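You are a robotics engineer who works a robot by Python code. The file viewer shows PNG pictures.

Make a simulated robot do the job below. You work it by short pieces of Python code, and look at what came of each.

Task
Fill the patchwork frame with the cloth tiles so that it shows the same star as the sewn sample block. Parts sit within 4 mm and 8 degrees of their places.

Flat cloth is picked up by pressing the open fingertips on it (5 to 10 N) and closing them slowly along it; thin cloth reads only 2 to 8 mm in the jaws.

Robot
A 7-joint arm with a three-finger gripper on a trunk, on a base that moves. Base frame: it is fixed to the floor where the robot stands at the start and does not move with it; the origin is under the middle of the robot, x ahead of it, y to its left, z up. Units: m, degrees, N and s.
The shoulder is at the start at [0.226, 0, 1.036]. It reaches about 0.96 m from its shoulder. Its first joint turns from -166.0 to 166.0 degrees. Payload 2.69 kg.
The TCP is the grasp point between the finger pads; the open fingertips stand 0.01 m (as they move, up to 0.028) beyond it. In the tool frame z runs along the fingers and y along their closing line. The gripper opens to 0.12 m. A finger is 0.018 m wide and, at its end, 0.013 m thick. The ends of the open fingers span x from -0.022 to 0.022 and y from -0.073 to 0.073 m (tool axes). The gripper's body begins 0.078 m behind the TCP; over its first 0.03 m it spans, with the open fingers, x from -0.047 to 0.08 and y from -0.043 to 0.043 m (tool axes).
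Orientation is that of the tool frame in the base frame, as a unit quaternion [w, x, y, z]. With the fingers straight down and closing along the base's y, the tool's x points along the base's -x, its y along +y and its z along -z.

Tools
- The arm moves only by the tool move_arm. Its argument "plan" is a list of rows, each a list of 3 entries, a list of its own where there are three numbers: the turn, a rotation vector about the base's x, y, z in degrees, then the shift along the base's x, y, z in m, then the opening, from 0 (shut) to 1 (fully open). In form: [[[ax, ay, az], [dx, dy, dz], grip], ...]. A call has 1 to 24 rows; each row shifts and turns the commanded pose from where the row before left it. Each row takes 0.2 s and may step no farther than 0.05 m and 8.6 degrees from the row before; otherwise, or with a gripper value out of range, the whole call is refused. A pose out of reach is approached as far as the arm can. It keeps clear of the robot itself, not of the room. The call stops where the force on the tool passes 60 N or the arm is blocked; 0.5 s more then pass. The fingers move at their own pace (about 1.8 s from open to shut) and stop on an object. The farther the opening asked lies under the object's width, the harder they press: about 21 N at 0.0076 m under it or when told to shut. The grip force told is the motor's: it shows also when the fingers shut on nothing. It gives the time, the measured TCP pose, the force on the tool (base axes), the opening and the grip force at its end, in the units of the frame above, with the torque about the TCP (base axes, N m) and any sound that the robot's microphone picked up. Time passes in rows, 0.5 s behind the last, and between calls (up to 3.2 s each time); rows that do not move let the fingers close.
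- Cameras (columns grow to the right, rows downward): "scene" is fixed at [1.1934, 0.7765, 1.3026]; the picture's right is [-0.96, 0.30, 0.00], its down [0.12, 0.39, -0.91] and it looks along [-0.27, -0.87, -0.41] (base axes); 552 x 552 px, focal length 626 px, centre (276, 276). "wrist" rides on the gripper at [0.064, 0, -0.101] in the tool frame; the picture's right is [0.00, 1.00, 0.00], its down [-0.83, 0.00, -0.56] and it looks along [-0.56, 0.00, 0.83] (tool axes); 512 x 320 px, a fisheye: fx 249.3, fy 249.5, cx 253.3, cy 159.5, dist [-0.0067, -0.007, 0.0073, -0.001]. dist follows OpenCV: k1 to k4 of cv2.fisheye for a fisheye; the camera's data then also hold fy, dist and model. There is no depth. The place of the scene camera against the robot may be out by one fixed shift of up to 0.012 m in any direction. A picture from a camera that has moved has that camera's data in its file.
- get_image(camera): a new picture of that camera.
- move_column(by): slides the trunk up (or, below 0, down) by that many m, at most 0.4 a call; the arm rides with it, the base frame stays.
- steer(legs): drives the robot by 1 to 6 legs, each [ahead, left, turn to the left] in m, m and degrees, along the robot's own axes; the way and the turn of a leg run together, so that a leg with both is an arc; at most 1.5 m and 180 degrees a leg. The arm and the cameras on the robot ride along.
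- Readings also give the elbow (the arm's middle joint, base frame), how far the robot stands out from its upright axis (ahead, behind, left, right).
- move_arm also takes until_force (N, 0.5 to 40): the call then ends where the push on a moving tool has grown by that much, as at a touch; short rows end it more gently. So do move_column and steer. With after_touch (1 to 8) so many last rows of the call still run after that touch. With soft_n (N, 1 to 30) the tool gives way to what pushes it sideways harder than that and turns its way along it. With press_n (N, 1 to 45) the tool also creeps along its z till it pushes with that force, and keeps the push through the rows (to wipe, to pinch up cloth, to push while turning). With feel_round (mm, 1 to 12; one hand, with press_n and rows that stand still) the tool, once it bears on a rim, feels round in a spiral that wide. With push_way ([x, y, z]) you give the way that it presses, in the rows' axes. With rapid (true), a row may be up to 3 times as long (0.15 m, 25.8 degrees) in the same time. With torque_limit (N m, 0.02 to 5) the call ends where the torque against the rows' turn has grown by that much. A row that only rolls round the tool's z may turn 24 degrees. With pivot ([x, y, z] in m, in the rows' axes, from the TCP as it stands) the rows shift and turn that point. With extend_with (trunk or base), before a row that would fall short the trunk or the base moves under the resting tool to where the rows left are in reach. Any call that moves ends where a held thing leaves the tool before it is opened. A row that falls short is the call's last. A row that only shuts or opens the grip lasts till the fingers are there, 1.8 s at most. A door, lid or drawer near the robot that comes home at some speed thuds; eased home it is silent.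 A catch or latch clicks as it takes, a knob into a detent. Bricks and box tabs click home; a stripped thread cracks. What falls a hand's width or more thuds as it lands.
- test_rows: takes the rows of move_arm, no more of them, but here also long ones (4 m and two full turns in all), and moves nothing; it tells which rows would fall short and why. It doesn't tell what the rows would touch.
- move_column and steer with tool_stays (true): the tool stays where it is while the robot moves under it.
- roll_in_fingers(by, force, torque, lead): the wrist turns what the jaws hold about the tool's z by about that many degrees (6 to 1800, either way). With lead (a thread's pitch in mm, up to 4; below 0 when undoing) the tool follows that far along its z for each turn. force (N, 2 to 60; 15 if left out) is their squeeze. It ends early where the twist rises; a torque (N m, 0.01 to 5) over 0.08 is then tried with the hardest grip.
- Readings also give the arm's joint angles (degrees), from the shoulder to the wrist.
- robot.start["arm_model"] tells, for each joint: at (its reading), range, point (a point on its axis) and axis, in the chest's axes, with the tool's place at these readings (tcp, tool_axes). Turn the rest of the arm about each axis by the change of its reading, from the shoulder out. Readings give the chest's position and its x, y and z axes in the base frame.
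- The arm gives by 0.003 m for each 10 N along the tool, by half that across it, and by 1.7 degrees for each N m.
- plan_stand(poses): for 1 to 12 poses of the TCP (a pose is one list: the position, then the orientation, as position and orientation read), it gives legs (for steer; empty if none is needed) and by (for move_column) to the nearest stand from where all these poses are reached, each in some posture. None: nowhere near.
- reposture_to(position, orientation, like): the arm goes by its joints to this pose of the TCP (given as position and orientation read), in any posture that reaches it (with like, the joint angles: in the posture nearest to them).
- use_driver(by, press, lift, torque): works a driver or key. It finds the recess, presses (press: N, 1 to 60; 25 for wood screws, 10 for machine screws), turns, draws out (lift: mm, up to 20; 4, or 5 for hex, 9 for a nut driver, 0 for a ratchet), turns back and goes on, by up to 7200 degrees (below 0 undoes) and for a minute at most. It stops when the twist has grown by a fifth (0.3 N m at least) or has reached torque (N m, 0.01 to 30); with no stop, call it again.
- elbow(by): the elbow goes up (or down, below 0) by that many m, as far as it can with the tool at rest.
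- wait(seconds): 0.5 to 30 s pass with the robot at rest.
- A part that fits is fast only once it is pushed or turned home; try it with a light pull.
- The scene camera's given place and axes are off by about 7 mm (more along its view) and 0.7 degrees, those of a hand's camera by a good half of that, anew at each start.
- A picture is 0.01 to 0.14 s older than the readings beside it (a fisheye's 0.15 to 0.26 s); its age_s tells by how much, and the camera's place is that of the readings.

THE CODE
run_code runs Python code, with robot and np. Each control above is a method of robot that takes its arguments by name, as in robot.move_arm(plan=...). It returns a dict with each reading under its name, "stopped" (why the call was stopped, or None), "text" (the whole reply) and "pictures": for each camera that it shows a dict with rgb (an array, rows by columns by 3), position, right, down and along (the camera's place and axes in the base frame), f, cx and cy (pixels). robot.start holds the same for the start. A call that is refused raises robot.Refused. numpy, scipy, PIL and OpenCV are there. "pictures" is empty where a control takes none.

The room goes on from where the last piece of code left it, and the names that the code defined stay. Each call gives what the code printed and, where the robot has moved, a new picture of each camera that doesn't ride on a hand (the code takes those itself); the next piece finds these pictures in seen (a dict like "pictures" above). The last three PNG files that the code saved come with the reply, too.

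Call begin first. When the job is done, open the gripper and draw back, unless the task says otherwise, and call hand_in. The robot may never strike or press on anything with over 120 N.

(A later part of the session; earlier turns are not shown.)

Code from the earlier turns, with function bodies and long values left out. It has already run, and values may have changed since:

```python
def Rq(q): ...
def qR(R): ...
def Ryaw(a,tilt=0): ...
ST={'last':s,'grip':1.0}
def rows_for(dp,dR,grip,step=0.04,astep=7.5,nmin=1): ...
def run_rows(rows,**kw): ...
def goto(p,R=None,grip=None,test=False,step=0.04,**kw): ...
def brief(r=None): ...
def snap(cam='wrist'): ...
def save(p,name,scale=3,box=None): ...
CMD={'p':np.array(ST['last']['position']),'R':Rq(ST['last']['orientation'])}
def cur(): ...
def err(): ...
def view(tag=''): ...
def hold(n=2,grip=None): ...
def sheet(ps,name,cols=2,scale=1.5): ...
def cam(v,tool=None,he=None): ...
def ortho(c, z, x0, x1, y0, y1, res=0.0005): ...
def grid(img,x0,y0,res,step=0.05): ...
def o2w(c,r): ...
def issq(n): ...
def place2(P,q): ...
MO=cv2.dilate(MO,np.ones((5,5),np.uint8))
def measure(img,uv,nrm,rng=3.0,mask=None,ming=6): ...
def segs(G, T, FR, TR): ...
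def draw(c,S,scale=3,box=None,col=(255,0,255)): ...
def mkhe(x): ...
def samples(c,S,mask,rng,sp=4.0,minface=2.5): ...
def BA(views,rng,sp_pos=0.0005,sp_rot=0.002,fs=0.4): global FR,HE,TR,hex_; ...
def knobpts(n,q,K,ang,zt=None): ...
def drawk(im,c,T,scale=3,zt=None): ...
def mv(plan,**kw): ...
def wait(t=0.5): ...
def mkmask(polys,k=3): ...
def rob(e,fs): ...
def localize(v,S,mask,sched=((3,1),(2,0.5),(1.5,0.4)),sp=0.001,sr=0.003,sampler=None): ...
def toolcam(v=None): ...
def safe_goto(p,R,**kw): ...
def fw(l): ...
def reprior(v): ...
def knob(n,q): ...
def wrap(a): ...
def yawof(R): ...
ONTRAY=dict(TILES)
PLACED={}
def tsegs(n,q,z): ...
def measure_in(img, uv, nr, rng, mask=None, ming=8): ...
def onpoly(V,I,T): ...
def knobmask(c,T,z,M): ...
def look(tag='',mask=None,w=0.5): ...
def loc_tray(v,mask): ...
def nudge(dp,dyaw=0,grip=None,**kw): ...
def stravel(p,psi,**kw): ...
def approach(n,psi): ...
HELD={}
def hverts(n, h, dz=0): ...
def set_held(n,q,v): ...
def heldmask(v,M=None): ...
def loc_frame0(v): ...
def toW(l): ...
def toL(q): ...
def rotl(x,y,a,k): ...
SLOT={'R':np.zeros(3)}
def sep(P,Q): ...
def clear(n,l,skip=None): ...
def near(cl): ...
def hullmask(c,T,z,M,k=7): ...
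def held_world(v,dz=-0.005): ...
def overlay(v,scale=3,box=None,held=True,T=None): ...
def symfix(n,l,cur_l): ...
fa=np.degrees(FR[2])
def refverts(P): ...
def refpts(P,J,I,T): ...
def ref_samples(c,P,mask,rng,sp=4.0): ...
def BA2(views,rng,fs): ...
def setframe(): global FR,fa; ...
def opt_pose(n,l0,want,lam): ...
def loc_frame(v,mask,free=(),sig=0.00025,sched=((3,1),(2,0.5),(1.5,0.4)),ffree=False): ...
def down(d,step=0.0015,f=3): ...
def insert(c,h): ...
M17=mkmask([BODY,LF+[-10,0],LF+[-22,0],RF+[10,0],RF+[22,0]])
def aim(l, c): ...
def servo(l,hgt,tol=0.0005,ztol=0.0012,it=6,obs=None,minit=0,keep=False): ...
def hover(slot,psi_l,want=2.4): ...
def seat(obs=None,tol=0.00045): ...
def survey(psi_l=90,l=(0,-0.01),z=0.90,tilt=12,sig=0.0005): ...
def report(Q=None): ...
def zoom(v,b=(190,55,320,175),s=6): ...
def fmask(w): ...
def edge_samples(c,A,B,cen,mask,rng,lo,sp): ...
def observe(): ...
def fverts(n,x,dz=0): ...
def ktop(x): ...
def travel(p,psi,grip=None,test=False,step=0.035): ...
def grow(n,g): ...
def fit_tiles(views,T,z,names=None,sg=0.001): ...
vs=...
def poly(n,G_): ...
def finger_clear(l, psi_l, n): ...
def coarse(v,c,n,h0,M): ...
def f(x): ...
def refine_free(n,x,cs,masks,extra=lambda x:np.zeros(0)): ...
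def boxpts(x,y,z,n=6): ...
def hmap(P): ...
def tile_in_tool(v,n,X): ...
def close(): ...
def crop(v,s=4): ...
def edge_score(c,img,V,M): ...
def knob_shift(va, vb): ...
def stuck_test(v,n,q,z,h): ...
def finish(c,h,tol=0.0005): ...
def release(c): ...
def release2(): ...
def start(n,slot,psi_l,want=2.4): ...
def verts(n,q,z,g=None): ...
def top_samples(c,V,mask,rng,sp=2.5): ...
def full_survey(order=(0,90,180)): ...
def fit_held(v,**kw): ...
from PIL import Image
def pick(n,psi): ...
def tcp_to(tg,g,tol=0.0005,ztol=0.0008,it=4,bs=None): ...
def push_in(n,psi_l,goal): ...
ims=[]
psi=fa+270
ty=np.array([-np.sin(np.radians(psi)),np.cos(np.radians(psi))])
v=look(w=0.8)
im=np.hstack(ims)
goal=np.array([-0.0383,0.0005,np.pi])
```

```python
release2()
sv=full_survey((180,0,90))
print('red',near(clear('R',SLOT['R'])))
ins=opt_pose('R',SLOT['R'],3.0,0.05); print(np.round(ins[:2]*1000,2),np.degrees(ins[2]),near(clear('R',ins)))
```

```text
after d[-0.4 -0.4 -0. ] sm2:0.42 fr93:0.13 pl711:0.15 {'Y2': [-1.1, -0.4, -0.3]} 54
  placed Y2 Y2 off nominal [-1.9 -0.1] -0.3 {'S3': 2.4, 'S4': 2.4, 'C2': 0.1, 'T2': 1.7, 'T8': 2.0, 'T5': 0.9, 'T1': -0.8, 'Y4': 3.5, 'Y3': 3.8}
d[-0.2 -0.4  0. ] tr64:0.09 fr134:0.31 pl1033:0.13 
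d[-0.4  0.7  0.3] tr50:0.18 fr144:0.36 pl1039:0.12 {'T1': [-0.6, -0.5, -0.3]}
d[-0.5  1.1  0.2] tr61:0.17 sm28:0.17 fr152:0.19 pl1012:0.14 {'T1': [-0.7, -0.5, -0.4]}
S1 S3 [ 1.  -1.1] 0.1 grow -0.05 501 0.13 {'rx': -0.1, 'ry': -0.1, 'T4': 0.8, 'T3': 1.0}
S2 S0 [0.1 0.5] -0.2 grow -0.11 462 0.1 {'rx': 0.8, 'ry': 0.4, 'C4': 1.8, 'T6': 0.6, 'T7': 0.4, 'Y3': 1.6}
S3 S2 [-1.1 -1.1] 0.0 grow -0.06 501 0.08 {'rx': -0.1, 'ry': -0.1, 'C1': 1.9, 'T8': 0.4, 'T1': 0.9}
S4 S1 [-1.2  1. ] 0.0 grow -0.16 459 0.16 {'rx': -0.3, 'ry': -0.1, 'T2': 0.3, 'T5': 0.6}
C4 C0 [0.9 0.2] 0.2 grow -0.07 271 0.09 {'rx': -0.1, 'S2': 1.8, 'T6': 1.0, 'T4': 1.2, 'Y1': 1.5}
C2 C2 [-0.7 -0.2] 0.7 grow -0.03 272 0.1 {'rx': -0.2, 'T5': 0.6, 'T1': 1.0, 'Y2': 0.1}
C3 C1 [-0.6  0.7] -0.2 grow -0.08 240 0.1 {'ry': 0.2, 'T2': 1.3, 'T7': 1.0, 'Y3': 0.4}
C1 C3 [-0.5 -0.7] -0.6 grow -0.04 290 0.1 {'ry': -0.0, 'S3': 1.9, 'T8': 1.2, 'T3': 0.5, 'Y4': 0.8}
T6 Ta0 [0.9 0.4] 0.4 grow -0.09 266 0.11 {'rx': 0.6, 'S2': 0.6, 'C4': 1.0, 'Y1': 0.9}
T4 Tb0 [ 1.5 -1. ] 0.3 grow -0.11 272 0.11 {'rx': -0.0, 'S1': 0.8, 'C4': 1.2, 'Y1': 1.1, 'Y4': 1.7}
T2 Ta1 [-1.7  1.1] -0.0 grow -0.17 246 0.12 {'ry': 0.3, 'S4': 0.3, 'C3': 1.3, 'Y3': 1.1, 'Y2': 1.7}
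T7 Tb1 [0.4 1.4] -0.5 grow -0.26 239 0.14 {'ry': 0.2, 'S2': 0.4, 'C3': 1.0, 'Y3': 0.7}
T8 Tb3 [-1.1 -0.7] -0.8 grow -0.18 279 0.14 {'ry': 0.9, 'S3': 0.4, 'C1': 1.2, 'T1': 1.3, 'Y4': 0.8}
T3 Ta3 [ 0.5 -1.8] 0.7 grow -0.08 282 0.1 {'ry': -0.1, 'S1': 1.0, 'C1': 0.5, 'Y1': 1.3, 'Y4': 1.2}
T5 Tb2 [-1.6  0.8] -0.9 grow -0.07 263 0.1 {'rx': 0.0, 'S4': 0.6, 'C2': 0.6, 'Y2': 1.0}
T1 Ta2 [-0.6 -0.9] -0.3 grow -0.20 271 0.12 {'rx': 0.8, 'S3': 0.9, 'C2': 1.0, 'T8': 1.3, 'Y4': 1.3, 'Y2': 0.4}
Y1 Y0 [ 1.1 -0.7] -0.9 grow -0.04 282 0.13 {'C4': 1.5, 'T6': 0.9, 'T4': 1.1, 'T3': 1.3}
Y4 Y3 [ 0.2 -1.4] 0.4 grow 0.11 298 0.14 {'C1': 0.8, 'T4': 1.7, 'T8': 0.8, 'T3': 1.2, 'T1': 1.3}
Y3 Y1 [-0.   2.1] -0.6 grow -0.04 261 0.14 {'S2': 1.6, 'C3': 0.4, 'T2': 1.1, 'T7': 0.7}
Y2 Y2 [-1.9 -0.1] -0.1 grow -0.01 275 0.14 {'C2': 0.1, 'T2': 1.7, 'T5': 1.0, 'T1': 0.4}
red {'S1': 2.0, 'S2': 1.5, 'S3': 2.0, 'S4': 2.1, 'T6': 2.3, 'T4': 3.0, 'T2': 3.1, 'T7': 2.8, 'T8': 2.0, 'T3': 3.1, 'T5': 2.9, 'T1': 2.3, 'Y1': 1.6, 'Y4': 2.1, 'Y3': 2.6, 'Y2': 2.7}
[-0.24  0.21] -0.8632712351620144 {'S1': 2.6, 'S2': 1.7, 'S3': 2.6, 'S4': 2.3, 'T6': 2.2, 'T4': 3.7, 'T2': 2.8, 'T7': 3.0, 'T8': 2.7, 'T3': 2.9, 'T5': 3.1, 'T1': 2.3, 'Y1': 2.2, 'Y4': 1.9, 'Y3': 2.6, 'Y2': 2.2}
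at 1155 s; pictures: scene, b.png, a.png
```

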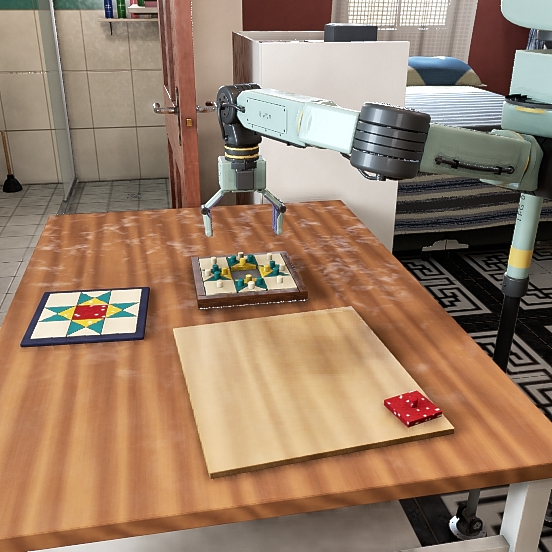

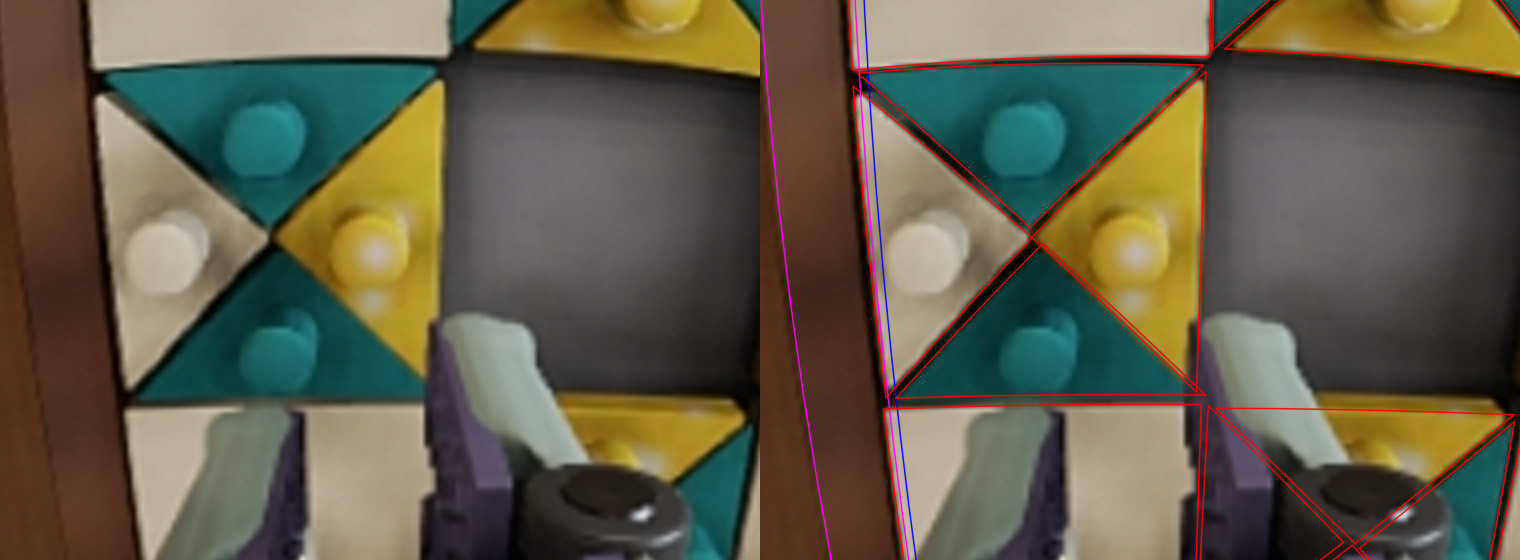

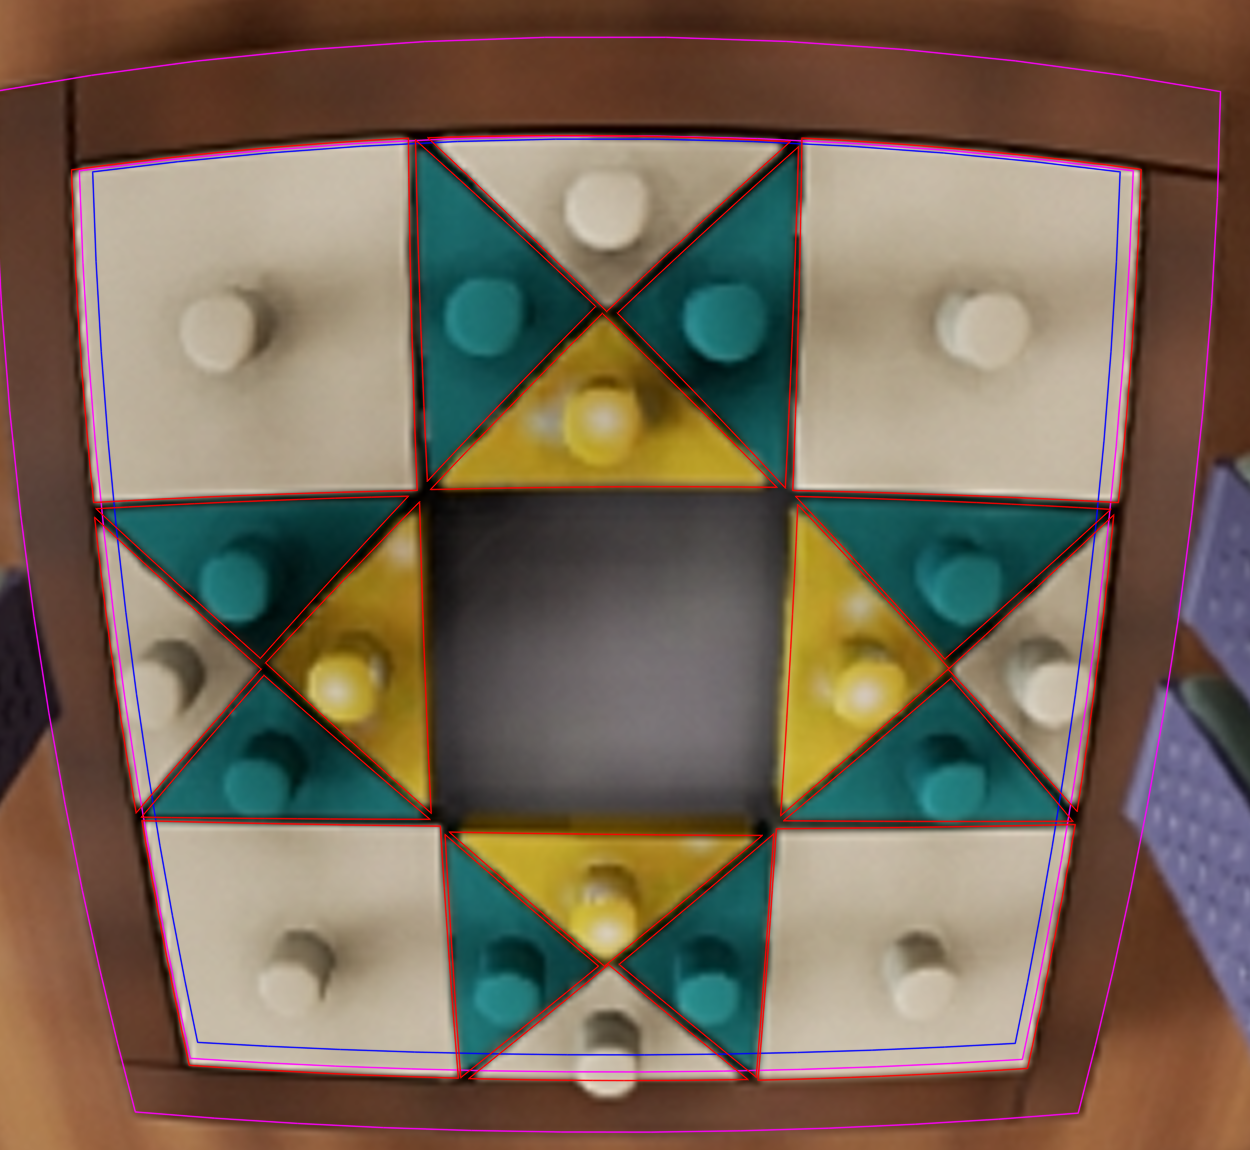

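```python
sc=seen['scene']
def ray_scene(u,v_,z):
    d=np.array(sc['along'])+np.array(sc['right'])*(u-sc['cx'])/sc['f']+np.array(sc['down'])*(v_-sc['cy'])/sc['f']
    P=np.array(sc['position']); return P+d*(z-P[2])/d[2]
ps=ray_scene(90,312,0.79); print(ps, ray_scene(245,268,0.797))
pf=ray_scene(245,268,0.797)
tgt=ps[:2]+np.array([0.0,-0.03])
print(travel([*tgt,0.885],fa+90,test=True))
stravel([*tgt,0.885],fa+90,grip=1.0); goto([*tgt,0.885],Ryaw(fa+90,12)); vs=look('s',MO,w=0.8); goto([*tgt,0.885],Ryaw(fa+90))
Image.fromarray(vs['rgb']).crop((110,0,400,260)).resize((1160,1040),Image.LANCZOS).save('a.png'); ST['sample']=vs
kx=knob('R',ONTRAY['R'])+[0,-0.01]
stravel([*kx,0.872],98,grip=1.0); vr=look('s',MO,w=0.8); print(loc_tray(vr,MO))
Image.fromarray(vr['rgb']).crop((150,0,360,180)).resize((1050,900),Image.LANCZOS).save('b.png')
```

```text
[ 1.2169 -0.268   0.79  ] [ 0.9076 -0.3623  0.797 ]
would fall short: row 15, 16, 17, 18, 19, 20 (row 15: the arm is stretched; short by 0.008 m and 0.0 degrees; no clear posture reaches the last pose from here; it does with the base 0.2 m ahead and 0.0 to the left; with extend_with the robot looks for a place from which the rows are in reach)
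Traceback (most recent call last):
  File "code102", line 9, in <module>
    stravel([*tgt,0.885],fa+90,grip=1.0); goto([*tgt,0.885],Ryaw(fa+90,12)); vs=look('s',MO,w=0.8); goto([*tgt,0.885],Ryaw(fa+90))
    ~~~~~~~^^^^^^^^^^^^^^^^^^^^^^^^^^^^^
  File "code22", line 76, in stravel
    if 'every row' not in tt: raise RuntimeError(tt)
                              ^^^^^^^^^^^^^^^^^^^^^^
RuntimeError: would fall short: row 15, 16, 17, 18, 19, 20 (row 15: the arm is stretched; short by 0.008 m and 0.0 degrees; no clear posture reaches the last pose from here; it does with the base 0.2 m ahead and 0.0 to the left; with extend_with the robot looks for a place from which the rows are in reach)
at 1155 s; pictures: scene
```

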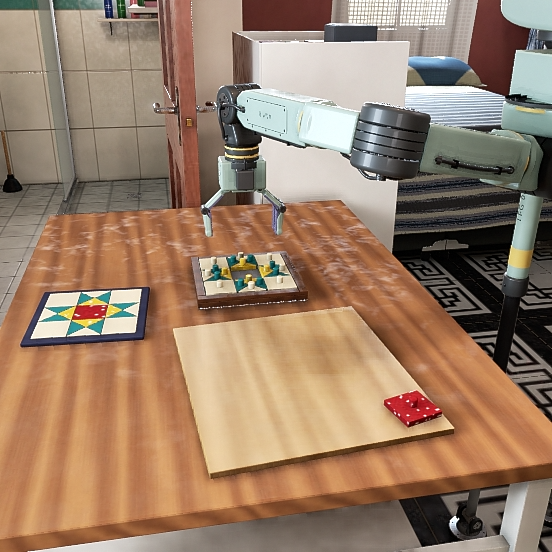

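```python
tgt=np.array([1.105,-0.215])
stravel([*tgt,0.885],0,grip=1.0); vs=look('s',MO,w=0.8)
Image.fromarray(vs['rgb']).crop((130,60,380,260)).resize((1250,1000),Image.LANCZOS).save('a.png'); ST['sample']=vs
kx=knob('R',ONTRAY['R'])+[0,-0.01]
stravel([*kx,0.872],98,grip=1.0); vr=look('s',MO,w=0.8); print(loc_tray(vr,MO))
Image.fromarray(vr['rgb']).crop((150,0,360,180)).resize((1050,900),Image.LANCZOS).save('b.png')
```

```text
{'d': array([-0.35, -0.39,  0.06]), 'r': array([-0.07,  0.09, -0.09]), 'n': 154, 'med': np.float64(0.11)}
at 1164 s; pictures: scene, a.png, b.png
```

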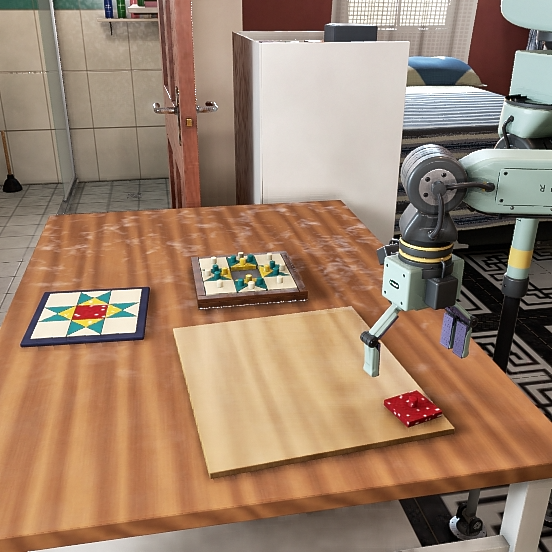

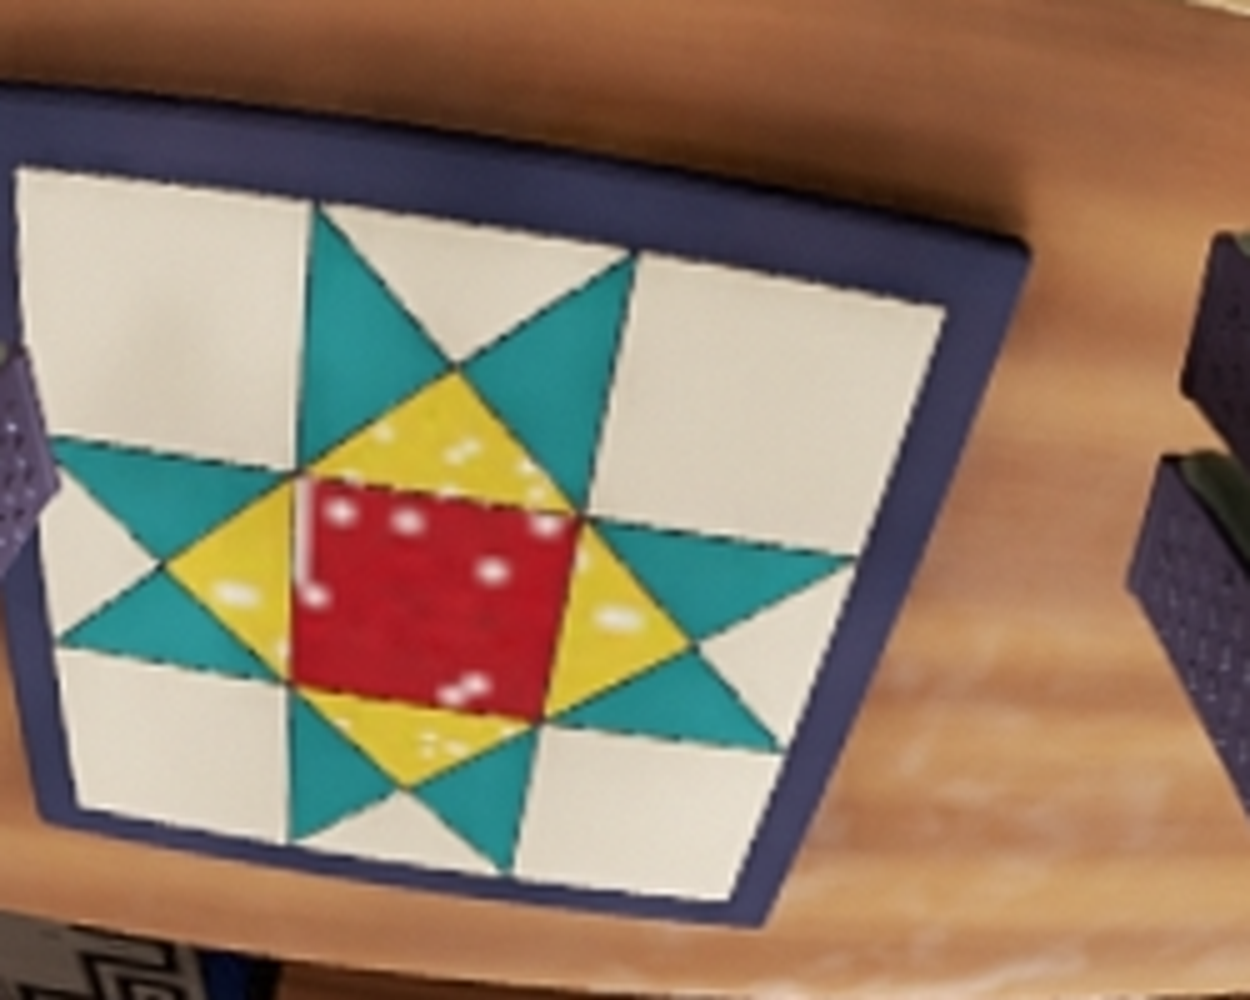

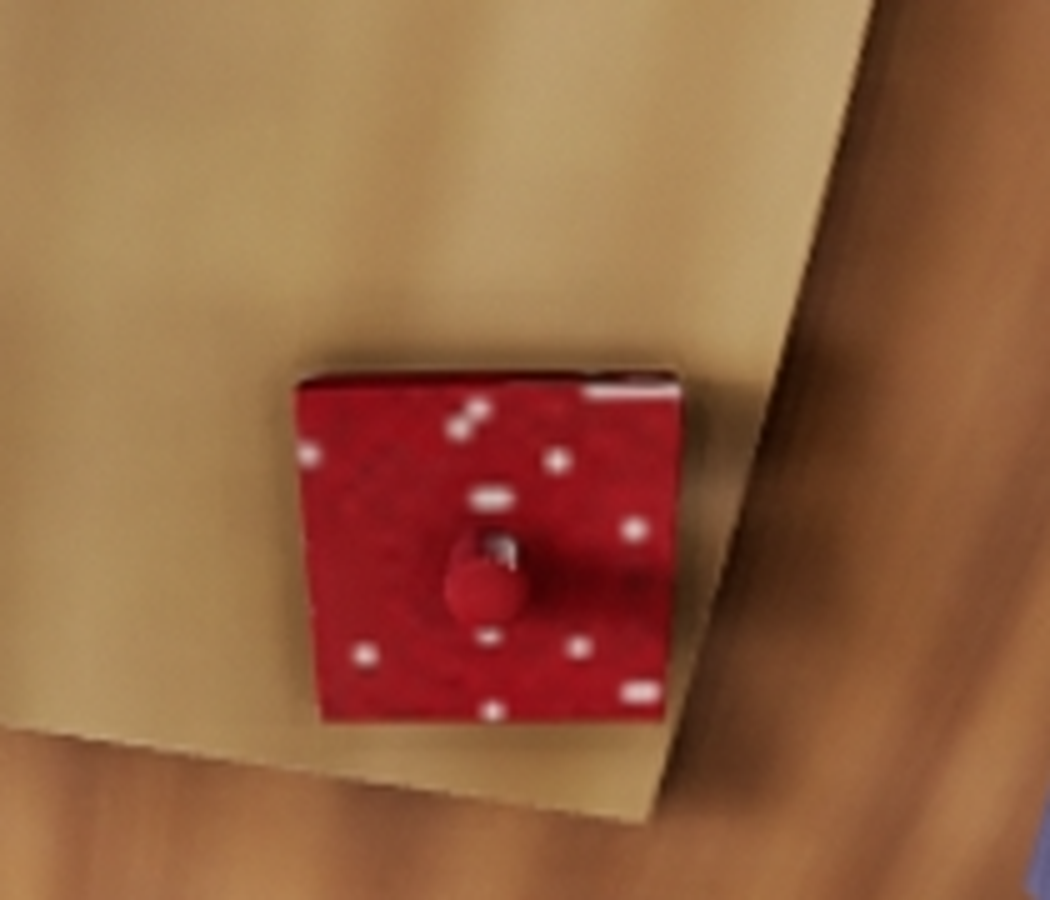

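```python
c,h=start('R','R',90,want=2.8)
```

```text
finger gap (12.5, 'Y1')
pick R psi 98.1 it4 e [0.3 0.3 0.1] fwd 0.2 0.08 tile shift [-0.  -0.2 -0. ] w 0.0102 11.0 j7 61.6
  held xyz [  0.47   0.92 -31.43] yaw -90.61 (coarse -90.8 z -30.4, used -90.51) n [28  7 17 31  0  0  0 44] med 0.16 w 0.0102
 slot R final [0. 0.] {'S1': 2.0, 'S2': 1.5, 'S3': 2.0, 'S4': 2.1, 'T6': 2.3, 'T4': 3.0, 'T2': 3.1, 'T7': 2.8, 'T8': 2.0, 'T3': 3.1, 'T5': 2.9, 'T1': 2.3, 'Y1': 1.6, 'Y4': 2.1, 'Y3': 2.6, 'Y2': 2.7} insert [-0.2  0.2] -0.9 {'S1': 2.6, 'S2': 1.7, 'S3': 2.6, 'S4': 2.3, 'T6': 2.2, 'T4': 3.7, 'T2': 2.8, 'T7': 3.0, 'T8': 2.6, 'T3': 2.8, 'T5': 3.1, 'T1': 2.3, 'Y1': 2.2, 'Y4': 1.9, 'Y3': 2.6, 'Y2': 2.2}
   it2 h 12.6 e [ 0.13 -0.11] da 0.08 F [0.5, 0.6, -0.7] cl {'S1': 2.7, 'S2': 1.7, 'S3': 2.7, 'S4': 2.2, 'T6': 2.3, 'T4': 3.8, 'T2': 2.6, 'T7': 3.0, 'T8': 2.8, 'T3': 2.9, 'T5': 3.0, 'T1': 2.2, 'Y1': 2.3, 'Y4': 1.9, 'Y3': 2.5, 'Y2': 2.0} | d[-0.2 -1.5  1. ] tr27:0.16 sm42:0.11 fr119:0.37 pl767:0.14 
  held xyz [  0.56   0.92 -31.18] yaw -90.74 (coarse -91.1 z -30.4, used -90.72) n [27  8 17 29  0  0  0 29] med 0.26 w 0.0102 j7 23.0
at 1191 s; pictures: scene, a.png
```

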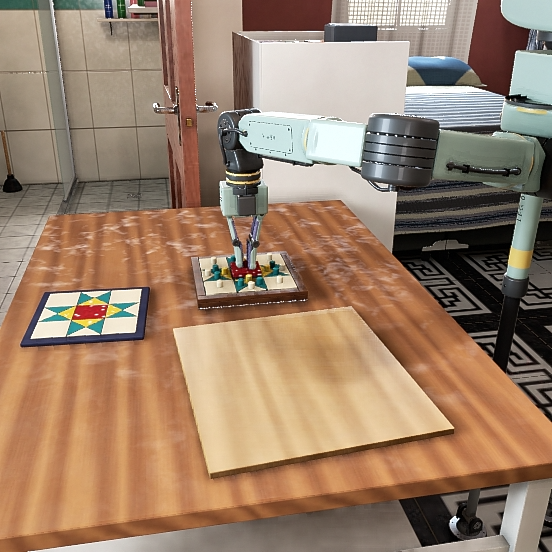

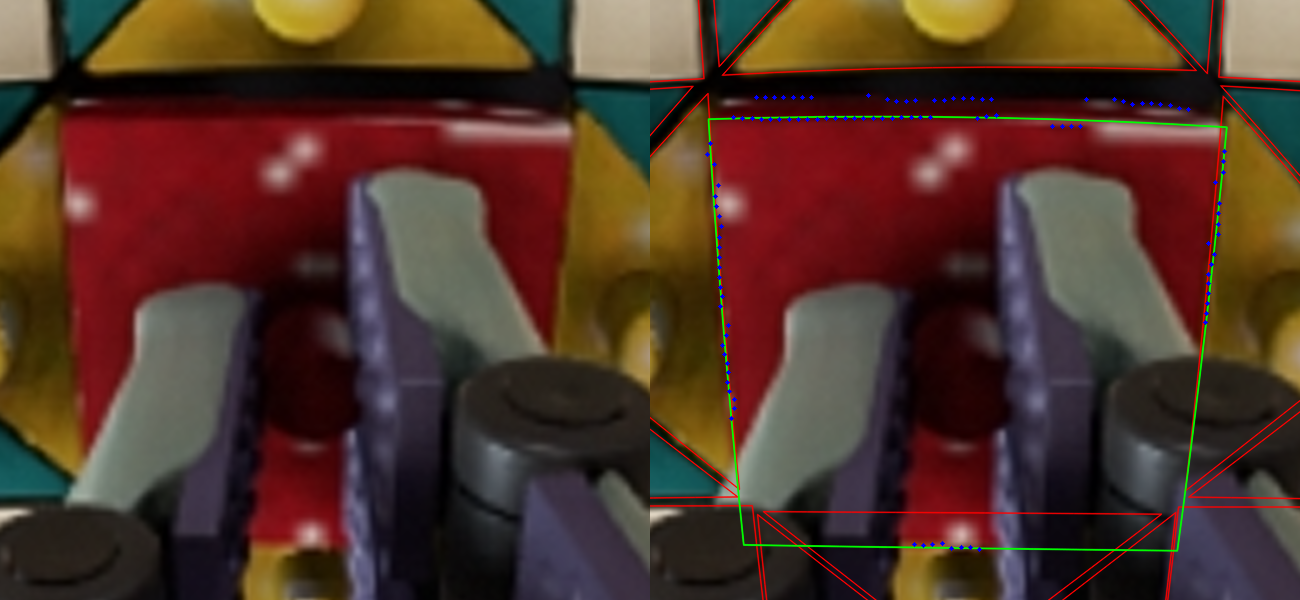

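```python
HELD['fin']=np.array([0.0,0.0001,np.radians(-0.5)])
finish(c,h,tol=0.0007)
```

```text
STOPPED: stopped in row 10: the force on the tool changed by as much as was asked; the commanded po
  down: h 1.5 F [0.8, -0.6, 0.0] {'S1': 2.4, 'S2': 2.7, 'S3': 1.6, 'S4': 2.5, 'T6': 2.5, 'T4': 3.5, 'T2': 3.6, 'T8': 1.7, 'T3': 1.9, 'T5': 3.3, 'T1': 1.7, 'Y1': 2.0, 'Y4': 0.9, 'Y3': 3.6, 'Y2': 2.3} held xyz [  0.63   0.94 -31.34] yaw -90.01 (coarse -90.7 z -30.4, used -90.67) n [25  8 18 48  0  0  0 48] med 0.27 w 0.0102
   it2 h 1.2 e [-0.16 -0.13] da -0.05 F [0.7, -0.1, -0.4] cl {'S1': 2.0, 'S2': 1.5, 'S3': 2.5, 'S4': 2.5, 'T6': 2.0, 'T4': 3.1, 'T2': 3.0, 'T7': 2.7, 'T8': 2.5, 'T3': 3.1, 'T5': 3.3, 'T1': 2.6, 'Y1': 1.6, 'Y4': 2.1, 'Y3': 2.6, 'Y2': 2.8} | d[-0.5 -0.9  0.9] tr28:0.13 sm41:0.11 fr113:0.33 pl800:0.15
at 1200 s; pictures: scene, c.png
```

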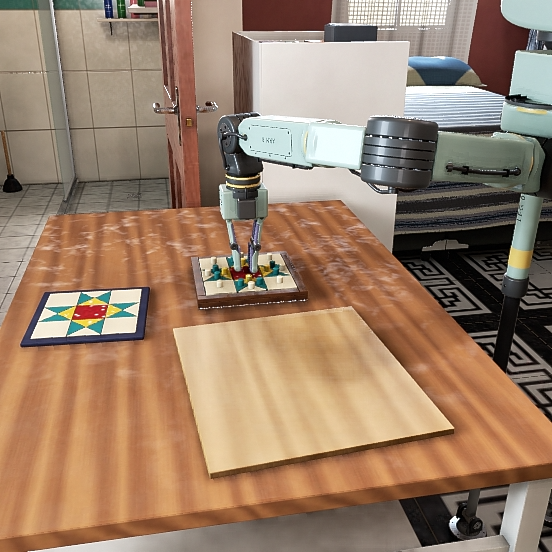

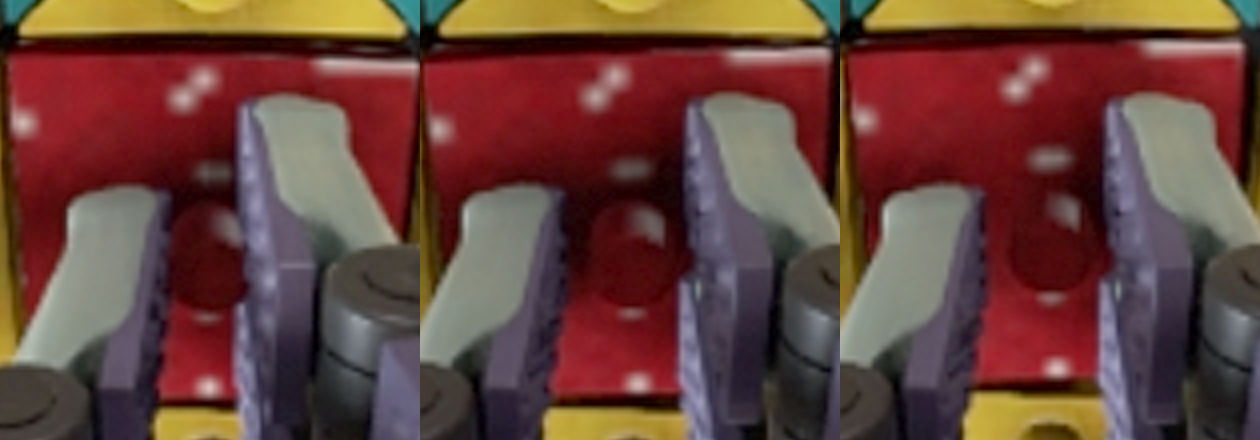

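```python
ST['c']=ST['c']+np.array([0,0,np.radians(0)])
release2()
for k in range(2):
    print(loc_frame(ST['v'],M17,free=['R'],sched=((3,0.8),(2,0.6),(1.5,0.4)))); PLACED.update(ST['v']['Q'])
print(toL(PLACED['R'])*[1000,1000,57.3])
sv=full_survey((180,0,90))
Image.fromarray(sv[-1]['rgb']).crop((130,15,380,245)).resize((1250,1150),Image.LANCZOS).save('c.png')
```

```text
after d[-1.3  0.4 -0. ] tr23:0.18 sm44:0.19 fr106:0.19 pl798:0.11 {'R': [-0.1, -0.2, 2.5]} 80
  placed R R off nominal [0.1 0. ] 2.1 {'S1': 3.1, 'S2': 1.9, 'S3': 3.2, 'S4': 2.9, 'T6': 3.3, 'T4': 2.9, 'T2': 3.6, 'T7': 2.1, 'T8': 2.2, 'T3': 4.0, 'T5': 2.4, 'T1': 3.2, 'Y1': 0.7, 'Y4': 1.6, 'Y3': 1.7, 'Y2': 1.8}
d[-1.3  0.4  0. ] tr23:0.18 sm44:0.19 fr106:0.19 pl796:0.11 
d[-1.3  0.4  0. ] tr23:0.18 sm44:0.20 fr106:0.19 pl795:0.10 
[ 0.103  -0.0431  2.2327]
d[-0.4 -0.4  0.6] tr65:0.12 fr135:0.41 pl1109:0.12 
d[-1.1  0.4 -0.5] tr50:0.27 fr137:0.38 pl1118:0.13 
d[-0.2  0.1  0.8] tr61:0.22 sm30:0.07 fr142:0.20 pl1084:0.14 
S1 S3 [ 1.  -1.2] 0.1 grow -0.04 500 0.1 {'rx': -0.1, 'ry': -0.3, 'T4': 0.8, 'T3': 1.1}
S2 S0 [0.2 0.6] -0.3 grow -0.14 458 0.11 {'rx': 0.6, 'ry': 0.2, 'C4': 1.9, 'T6': 0.7, 'T7': 0.3, 'Y3': 1.7, 'R': 1.7}
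S3 S2 [-1.1 -1.2] -0.1 grow -0.05 499 0.08 {'rx': -0.2, 'ry': -0.3, 'T8': 0.5, 'T1': 1.0}
S4 S1 [-1.1  1. ] -0.0 grow -0.03 456 0.1 {'rx': -0.2, 'ry': -0.1, 'T2': 0.3, 'T5': 0.7}
C4 C0 [1.  0.1] 0.2 grow -0.06 267 0.09 {'rx': -0.2, 'S2': 1.9, 'T6': 1.0, 'T4': 1.2, 'Y1': 1.3}
C2 C2 [-0.8 -0.2] 0.9 grow -0.01 270 0.1 {'rx': -0.3, 'T5': 0.6, 'T1': 1.0, 'Y2': 0.1}
C3 C1 [-0.5  0.7] -0.1 grow -0.04 242 0.1 {'ry': 0.1, 'T2': 1.4, 'T7': 0.9, 'Y3': 0.2}
C1 C3 [-0.5 -0.8] -0.7 grow -0.04 286 0.12 {'ry': -0.2, 'T8': 1.3, 'T3': 0.5, 'Y4': 0.9}
T6 Ta0 [1.  0.4] 0.5 grow -0.09 266 0.09 {'rx': 0.5, 'S2': 0.7, 'C4': 1.0, 'Y1': 1.0}
T4 Tb0 [ 1.5 -1. ] 0.5 grow -0.14 272 0.11 {'rx': -0.1, 'S1': 0.8, 'C4': 1.2, 'Y1': 1.1, 'Y4': 1.9}
T2 Ta1 [-1.7  1.2] 0.0 grow -0.20 241 0.11 {'ry': 0.3, 'S4': 0.3, 'C3': 1.4, 'Y3': 1.2, 'Y2': 1.7}
T7 Tb1 [0.5 1.4] -0.7 grow -0.23 239 0.15 {'ry': 0.2, 'S2': 0.3, 'C3': 0.9, 'Y3': 0.6}
T8 Tb3 [-1.2 -0.8] -0.8 grow -0.13 278 0.1 {'ry': 0.8, 'S3': 0.5, 'C1': 1.3, 'T1': 1.4, 'Y4': 0.7}
T3 Ta3 [ 0.5 -1.8] 0.7 grow -0.10 281 0.11 {'ry': -0.2, 'S1': 1.1, 'C1': 0.5, 'Y1': 1.7, 'Y4': 1.2}
T5 Tb2 [-1.6  0.9] -0.8 grow -0.08 264 0.11 {'rx': -0.0, 'S4': 0.7, 'C2': 0.6, 'Y2': 1.1}
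T1 Ta2 [-0.7 -1. ] -0.2 grow -0.23 266 0.1 {'rx': 0.8, 'S3': 1.0, 'C2': 1.0, 'T8': 1.4, 'Y4': 1.7, 'Y2': 0.5}
Y1 Y0 [ 1.3 -0.6] -0.5 grow -0.07 278 0.13 {'C4': 1.3, 'T6': 1.0, 'T4': 1.1, 'T3': 1.7, 'R': 1.0}
Y4 Y3 [ 0.3 -1.5] 0.8 grow 0.08 297 0.18 {'C1': 0.9, 'T4': 1.9, 'T8': 0.7, 'T3': 1.2, 'T1': 1.7}
Y3 Y1 [-0.1  2.1] -0.3 grow -0.05 260 0.12 {'S2': 1.7, 'C3': 0.2, 'T2': 1.2, 'T7': 0.6}
Y2 Y2 [-2.  -0.1] -0.3 grow -0.02 284 0.12 {'C2': 0.1, 'T2': 1.7, 'T5': 1.1, 'T1': 0.5}
R R [0.1 0.1] 1.7 grow -0.21 473 0.15 {'S2': 1.7, 'Y1': 1.0}
at 1223 s; pictures: scene, b.png, a.png, c.png
```

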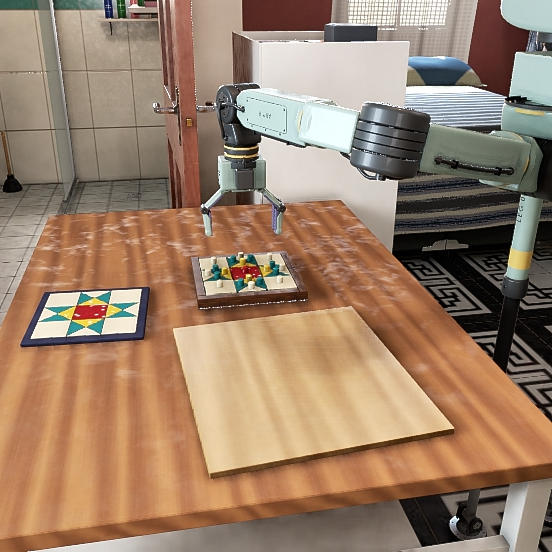

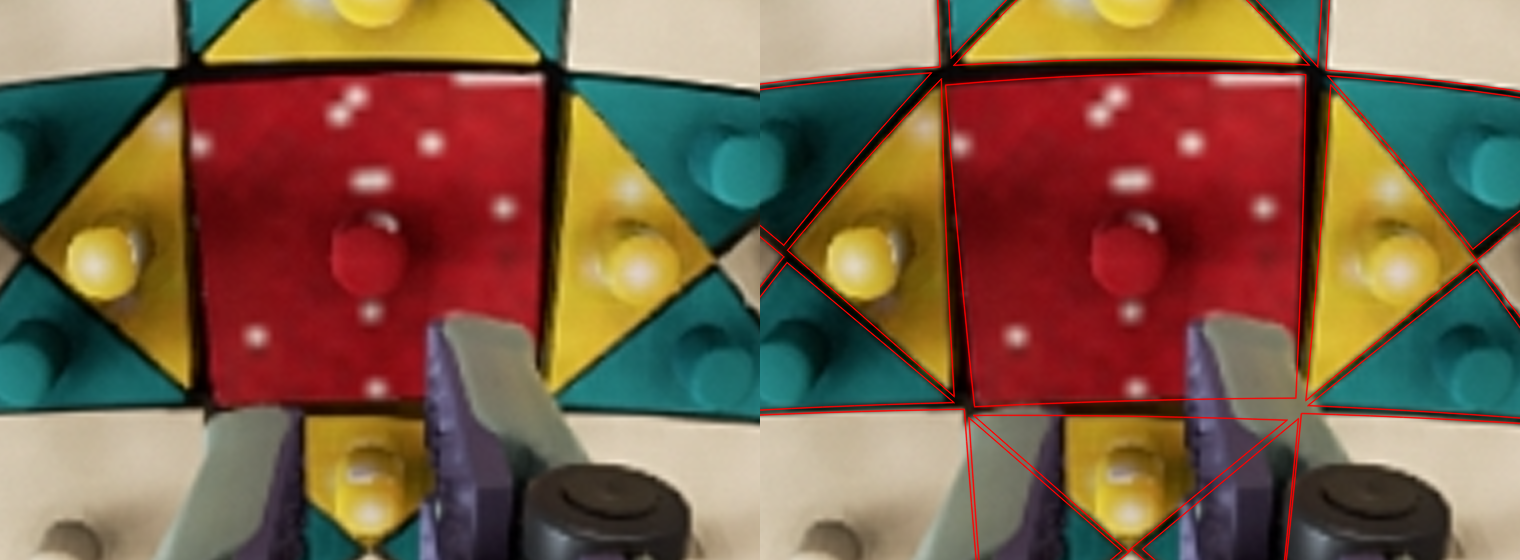

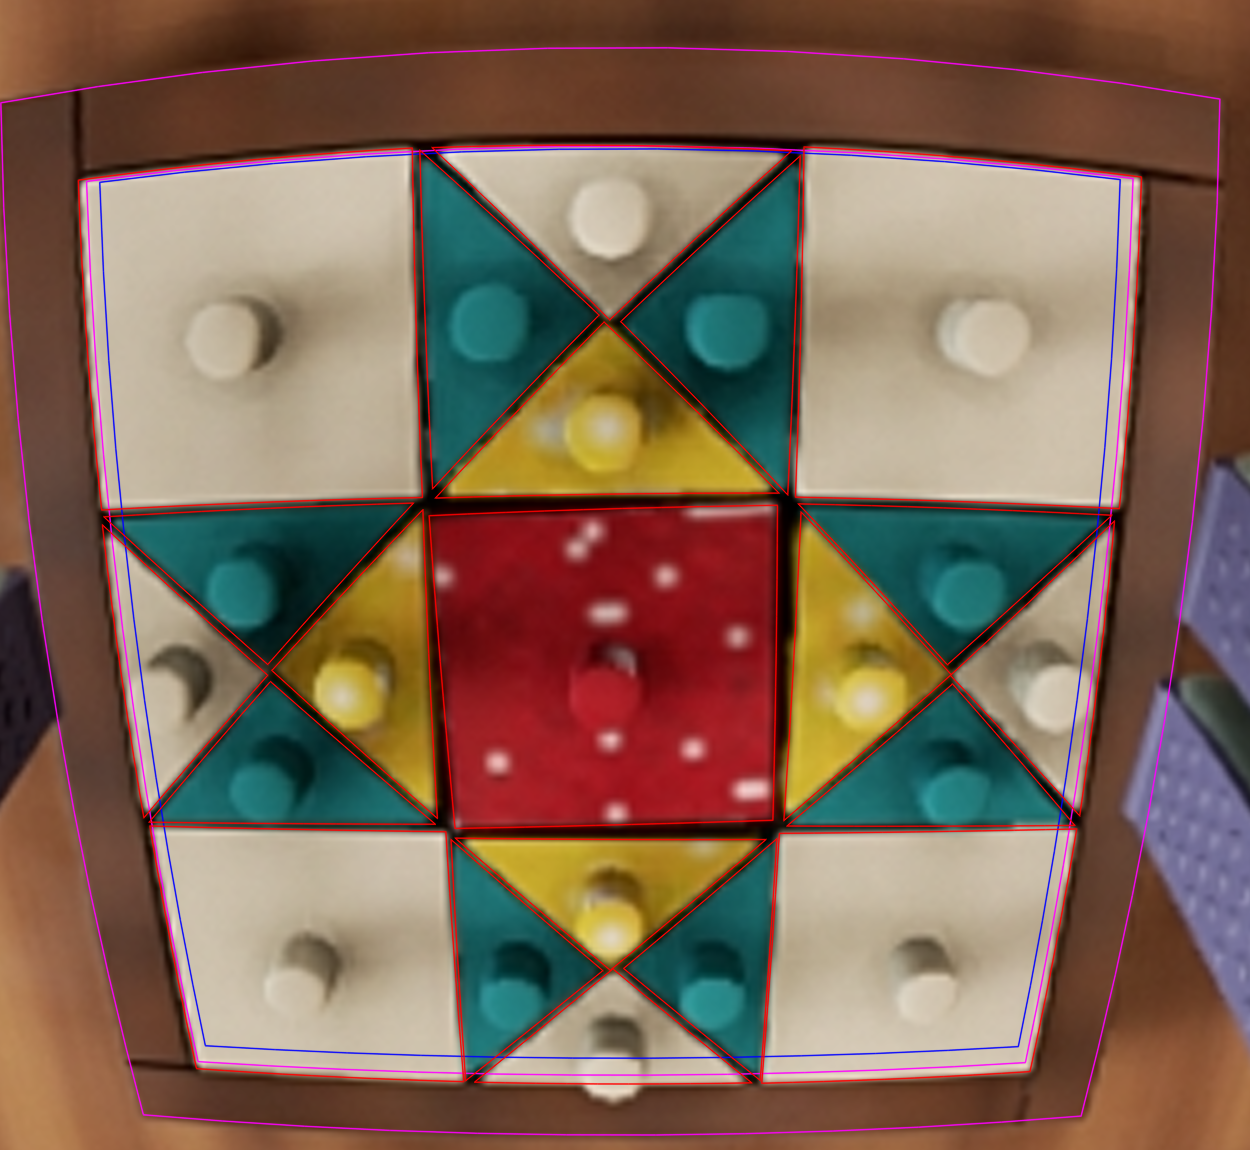

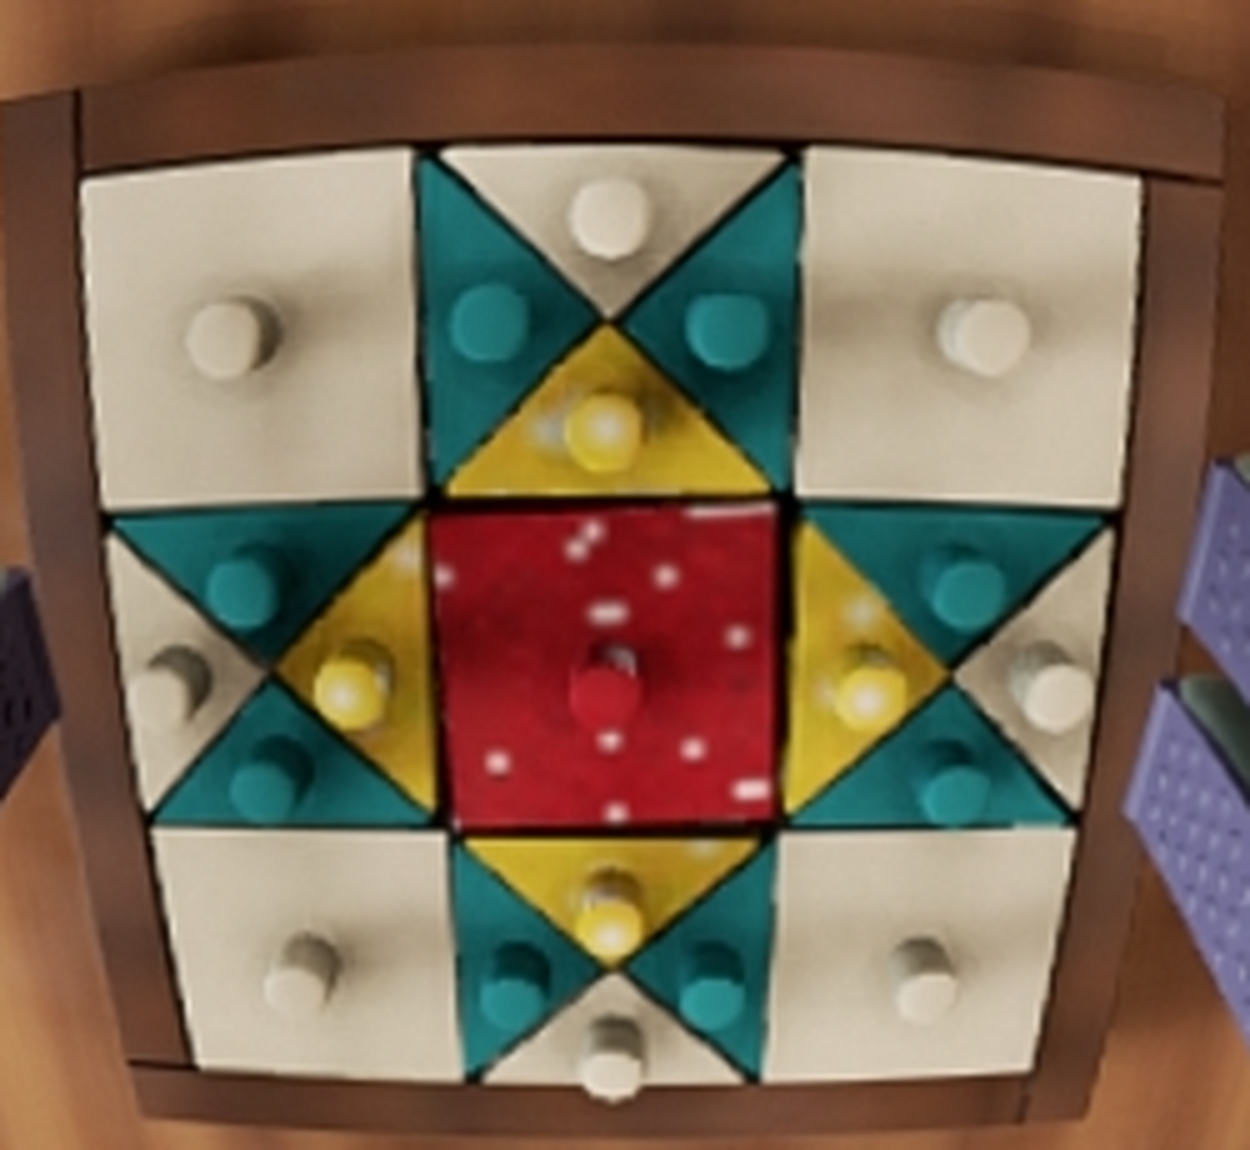

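```python
p=CMD['p'].copy()
stravel([p[0],p[1],0.97],fa+90,grip=1.0)
v=look('e',MO,w=0.8)
Image.fromarray(v['rgb']).resize((1280,800),Image.LANCZOS).save('a.png')
stravel([0.84,-0.14,1.02],fa+90,grip=1.0)
r=robot.wait(seconds=3); print(r['text'])
b=robot.get_image(camera='scene')['pictures']['scene']['rgb']
Image.fromarray(b).crop((0,220,340,370)).resize((1360,600),Image.LANCZOS).save('b.png')
```

```text
time_s: 1230.2
position: [0.8415, -0.1448, 1.0226]
orientation: [-0.001, -0.659, 0.752, 0.0]
force: [0.3, -0.6, 0.7]
mean force: [0.12, -0.07, -0.05]
wrist_torque: [0.0, -0.01, 0.01]
width: 0.1194
finger_force: 0.0
joint angles: [-53.9, 108.7, 67.1, 112.6, 63.3, 102.5, 31.8]
elbow: [0.67, 0.1623, 1.1652]
trunk travel left (down, up): [-0.615, -0.002]
robot x, y, heading: [0.216, -0.0885, -0.5]
stands out: [0.705, 0.306, 0.317, 0.306]
chest position: [0.3431, -0.0901, 1.0352]
chest axes: [[1.0, -0.0053, 0.0], [0.0053, 1.0, 0.0], [0.0, 0.0, 1.0]]
at 1230 s; pictures: scene, a.png, b.png
```

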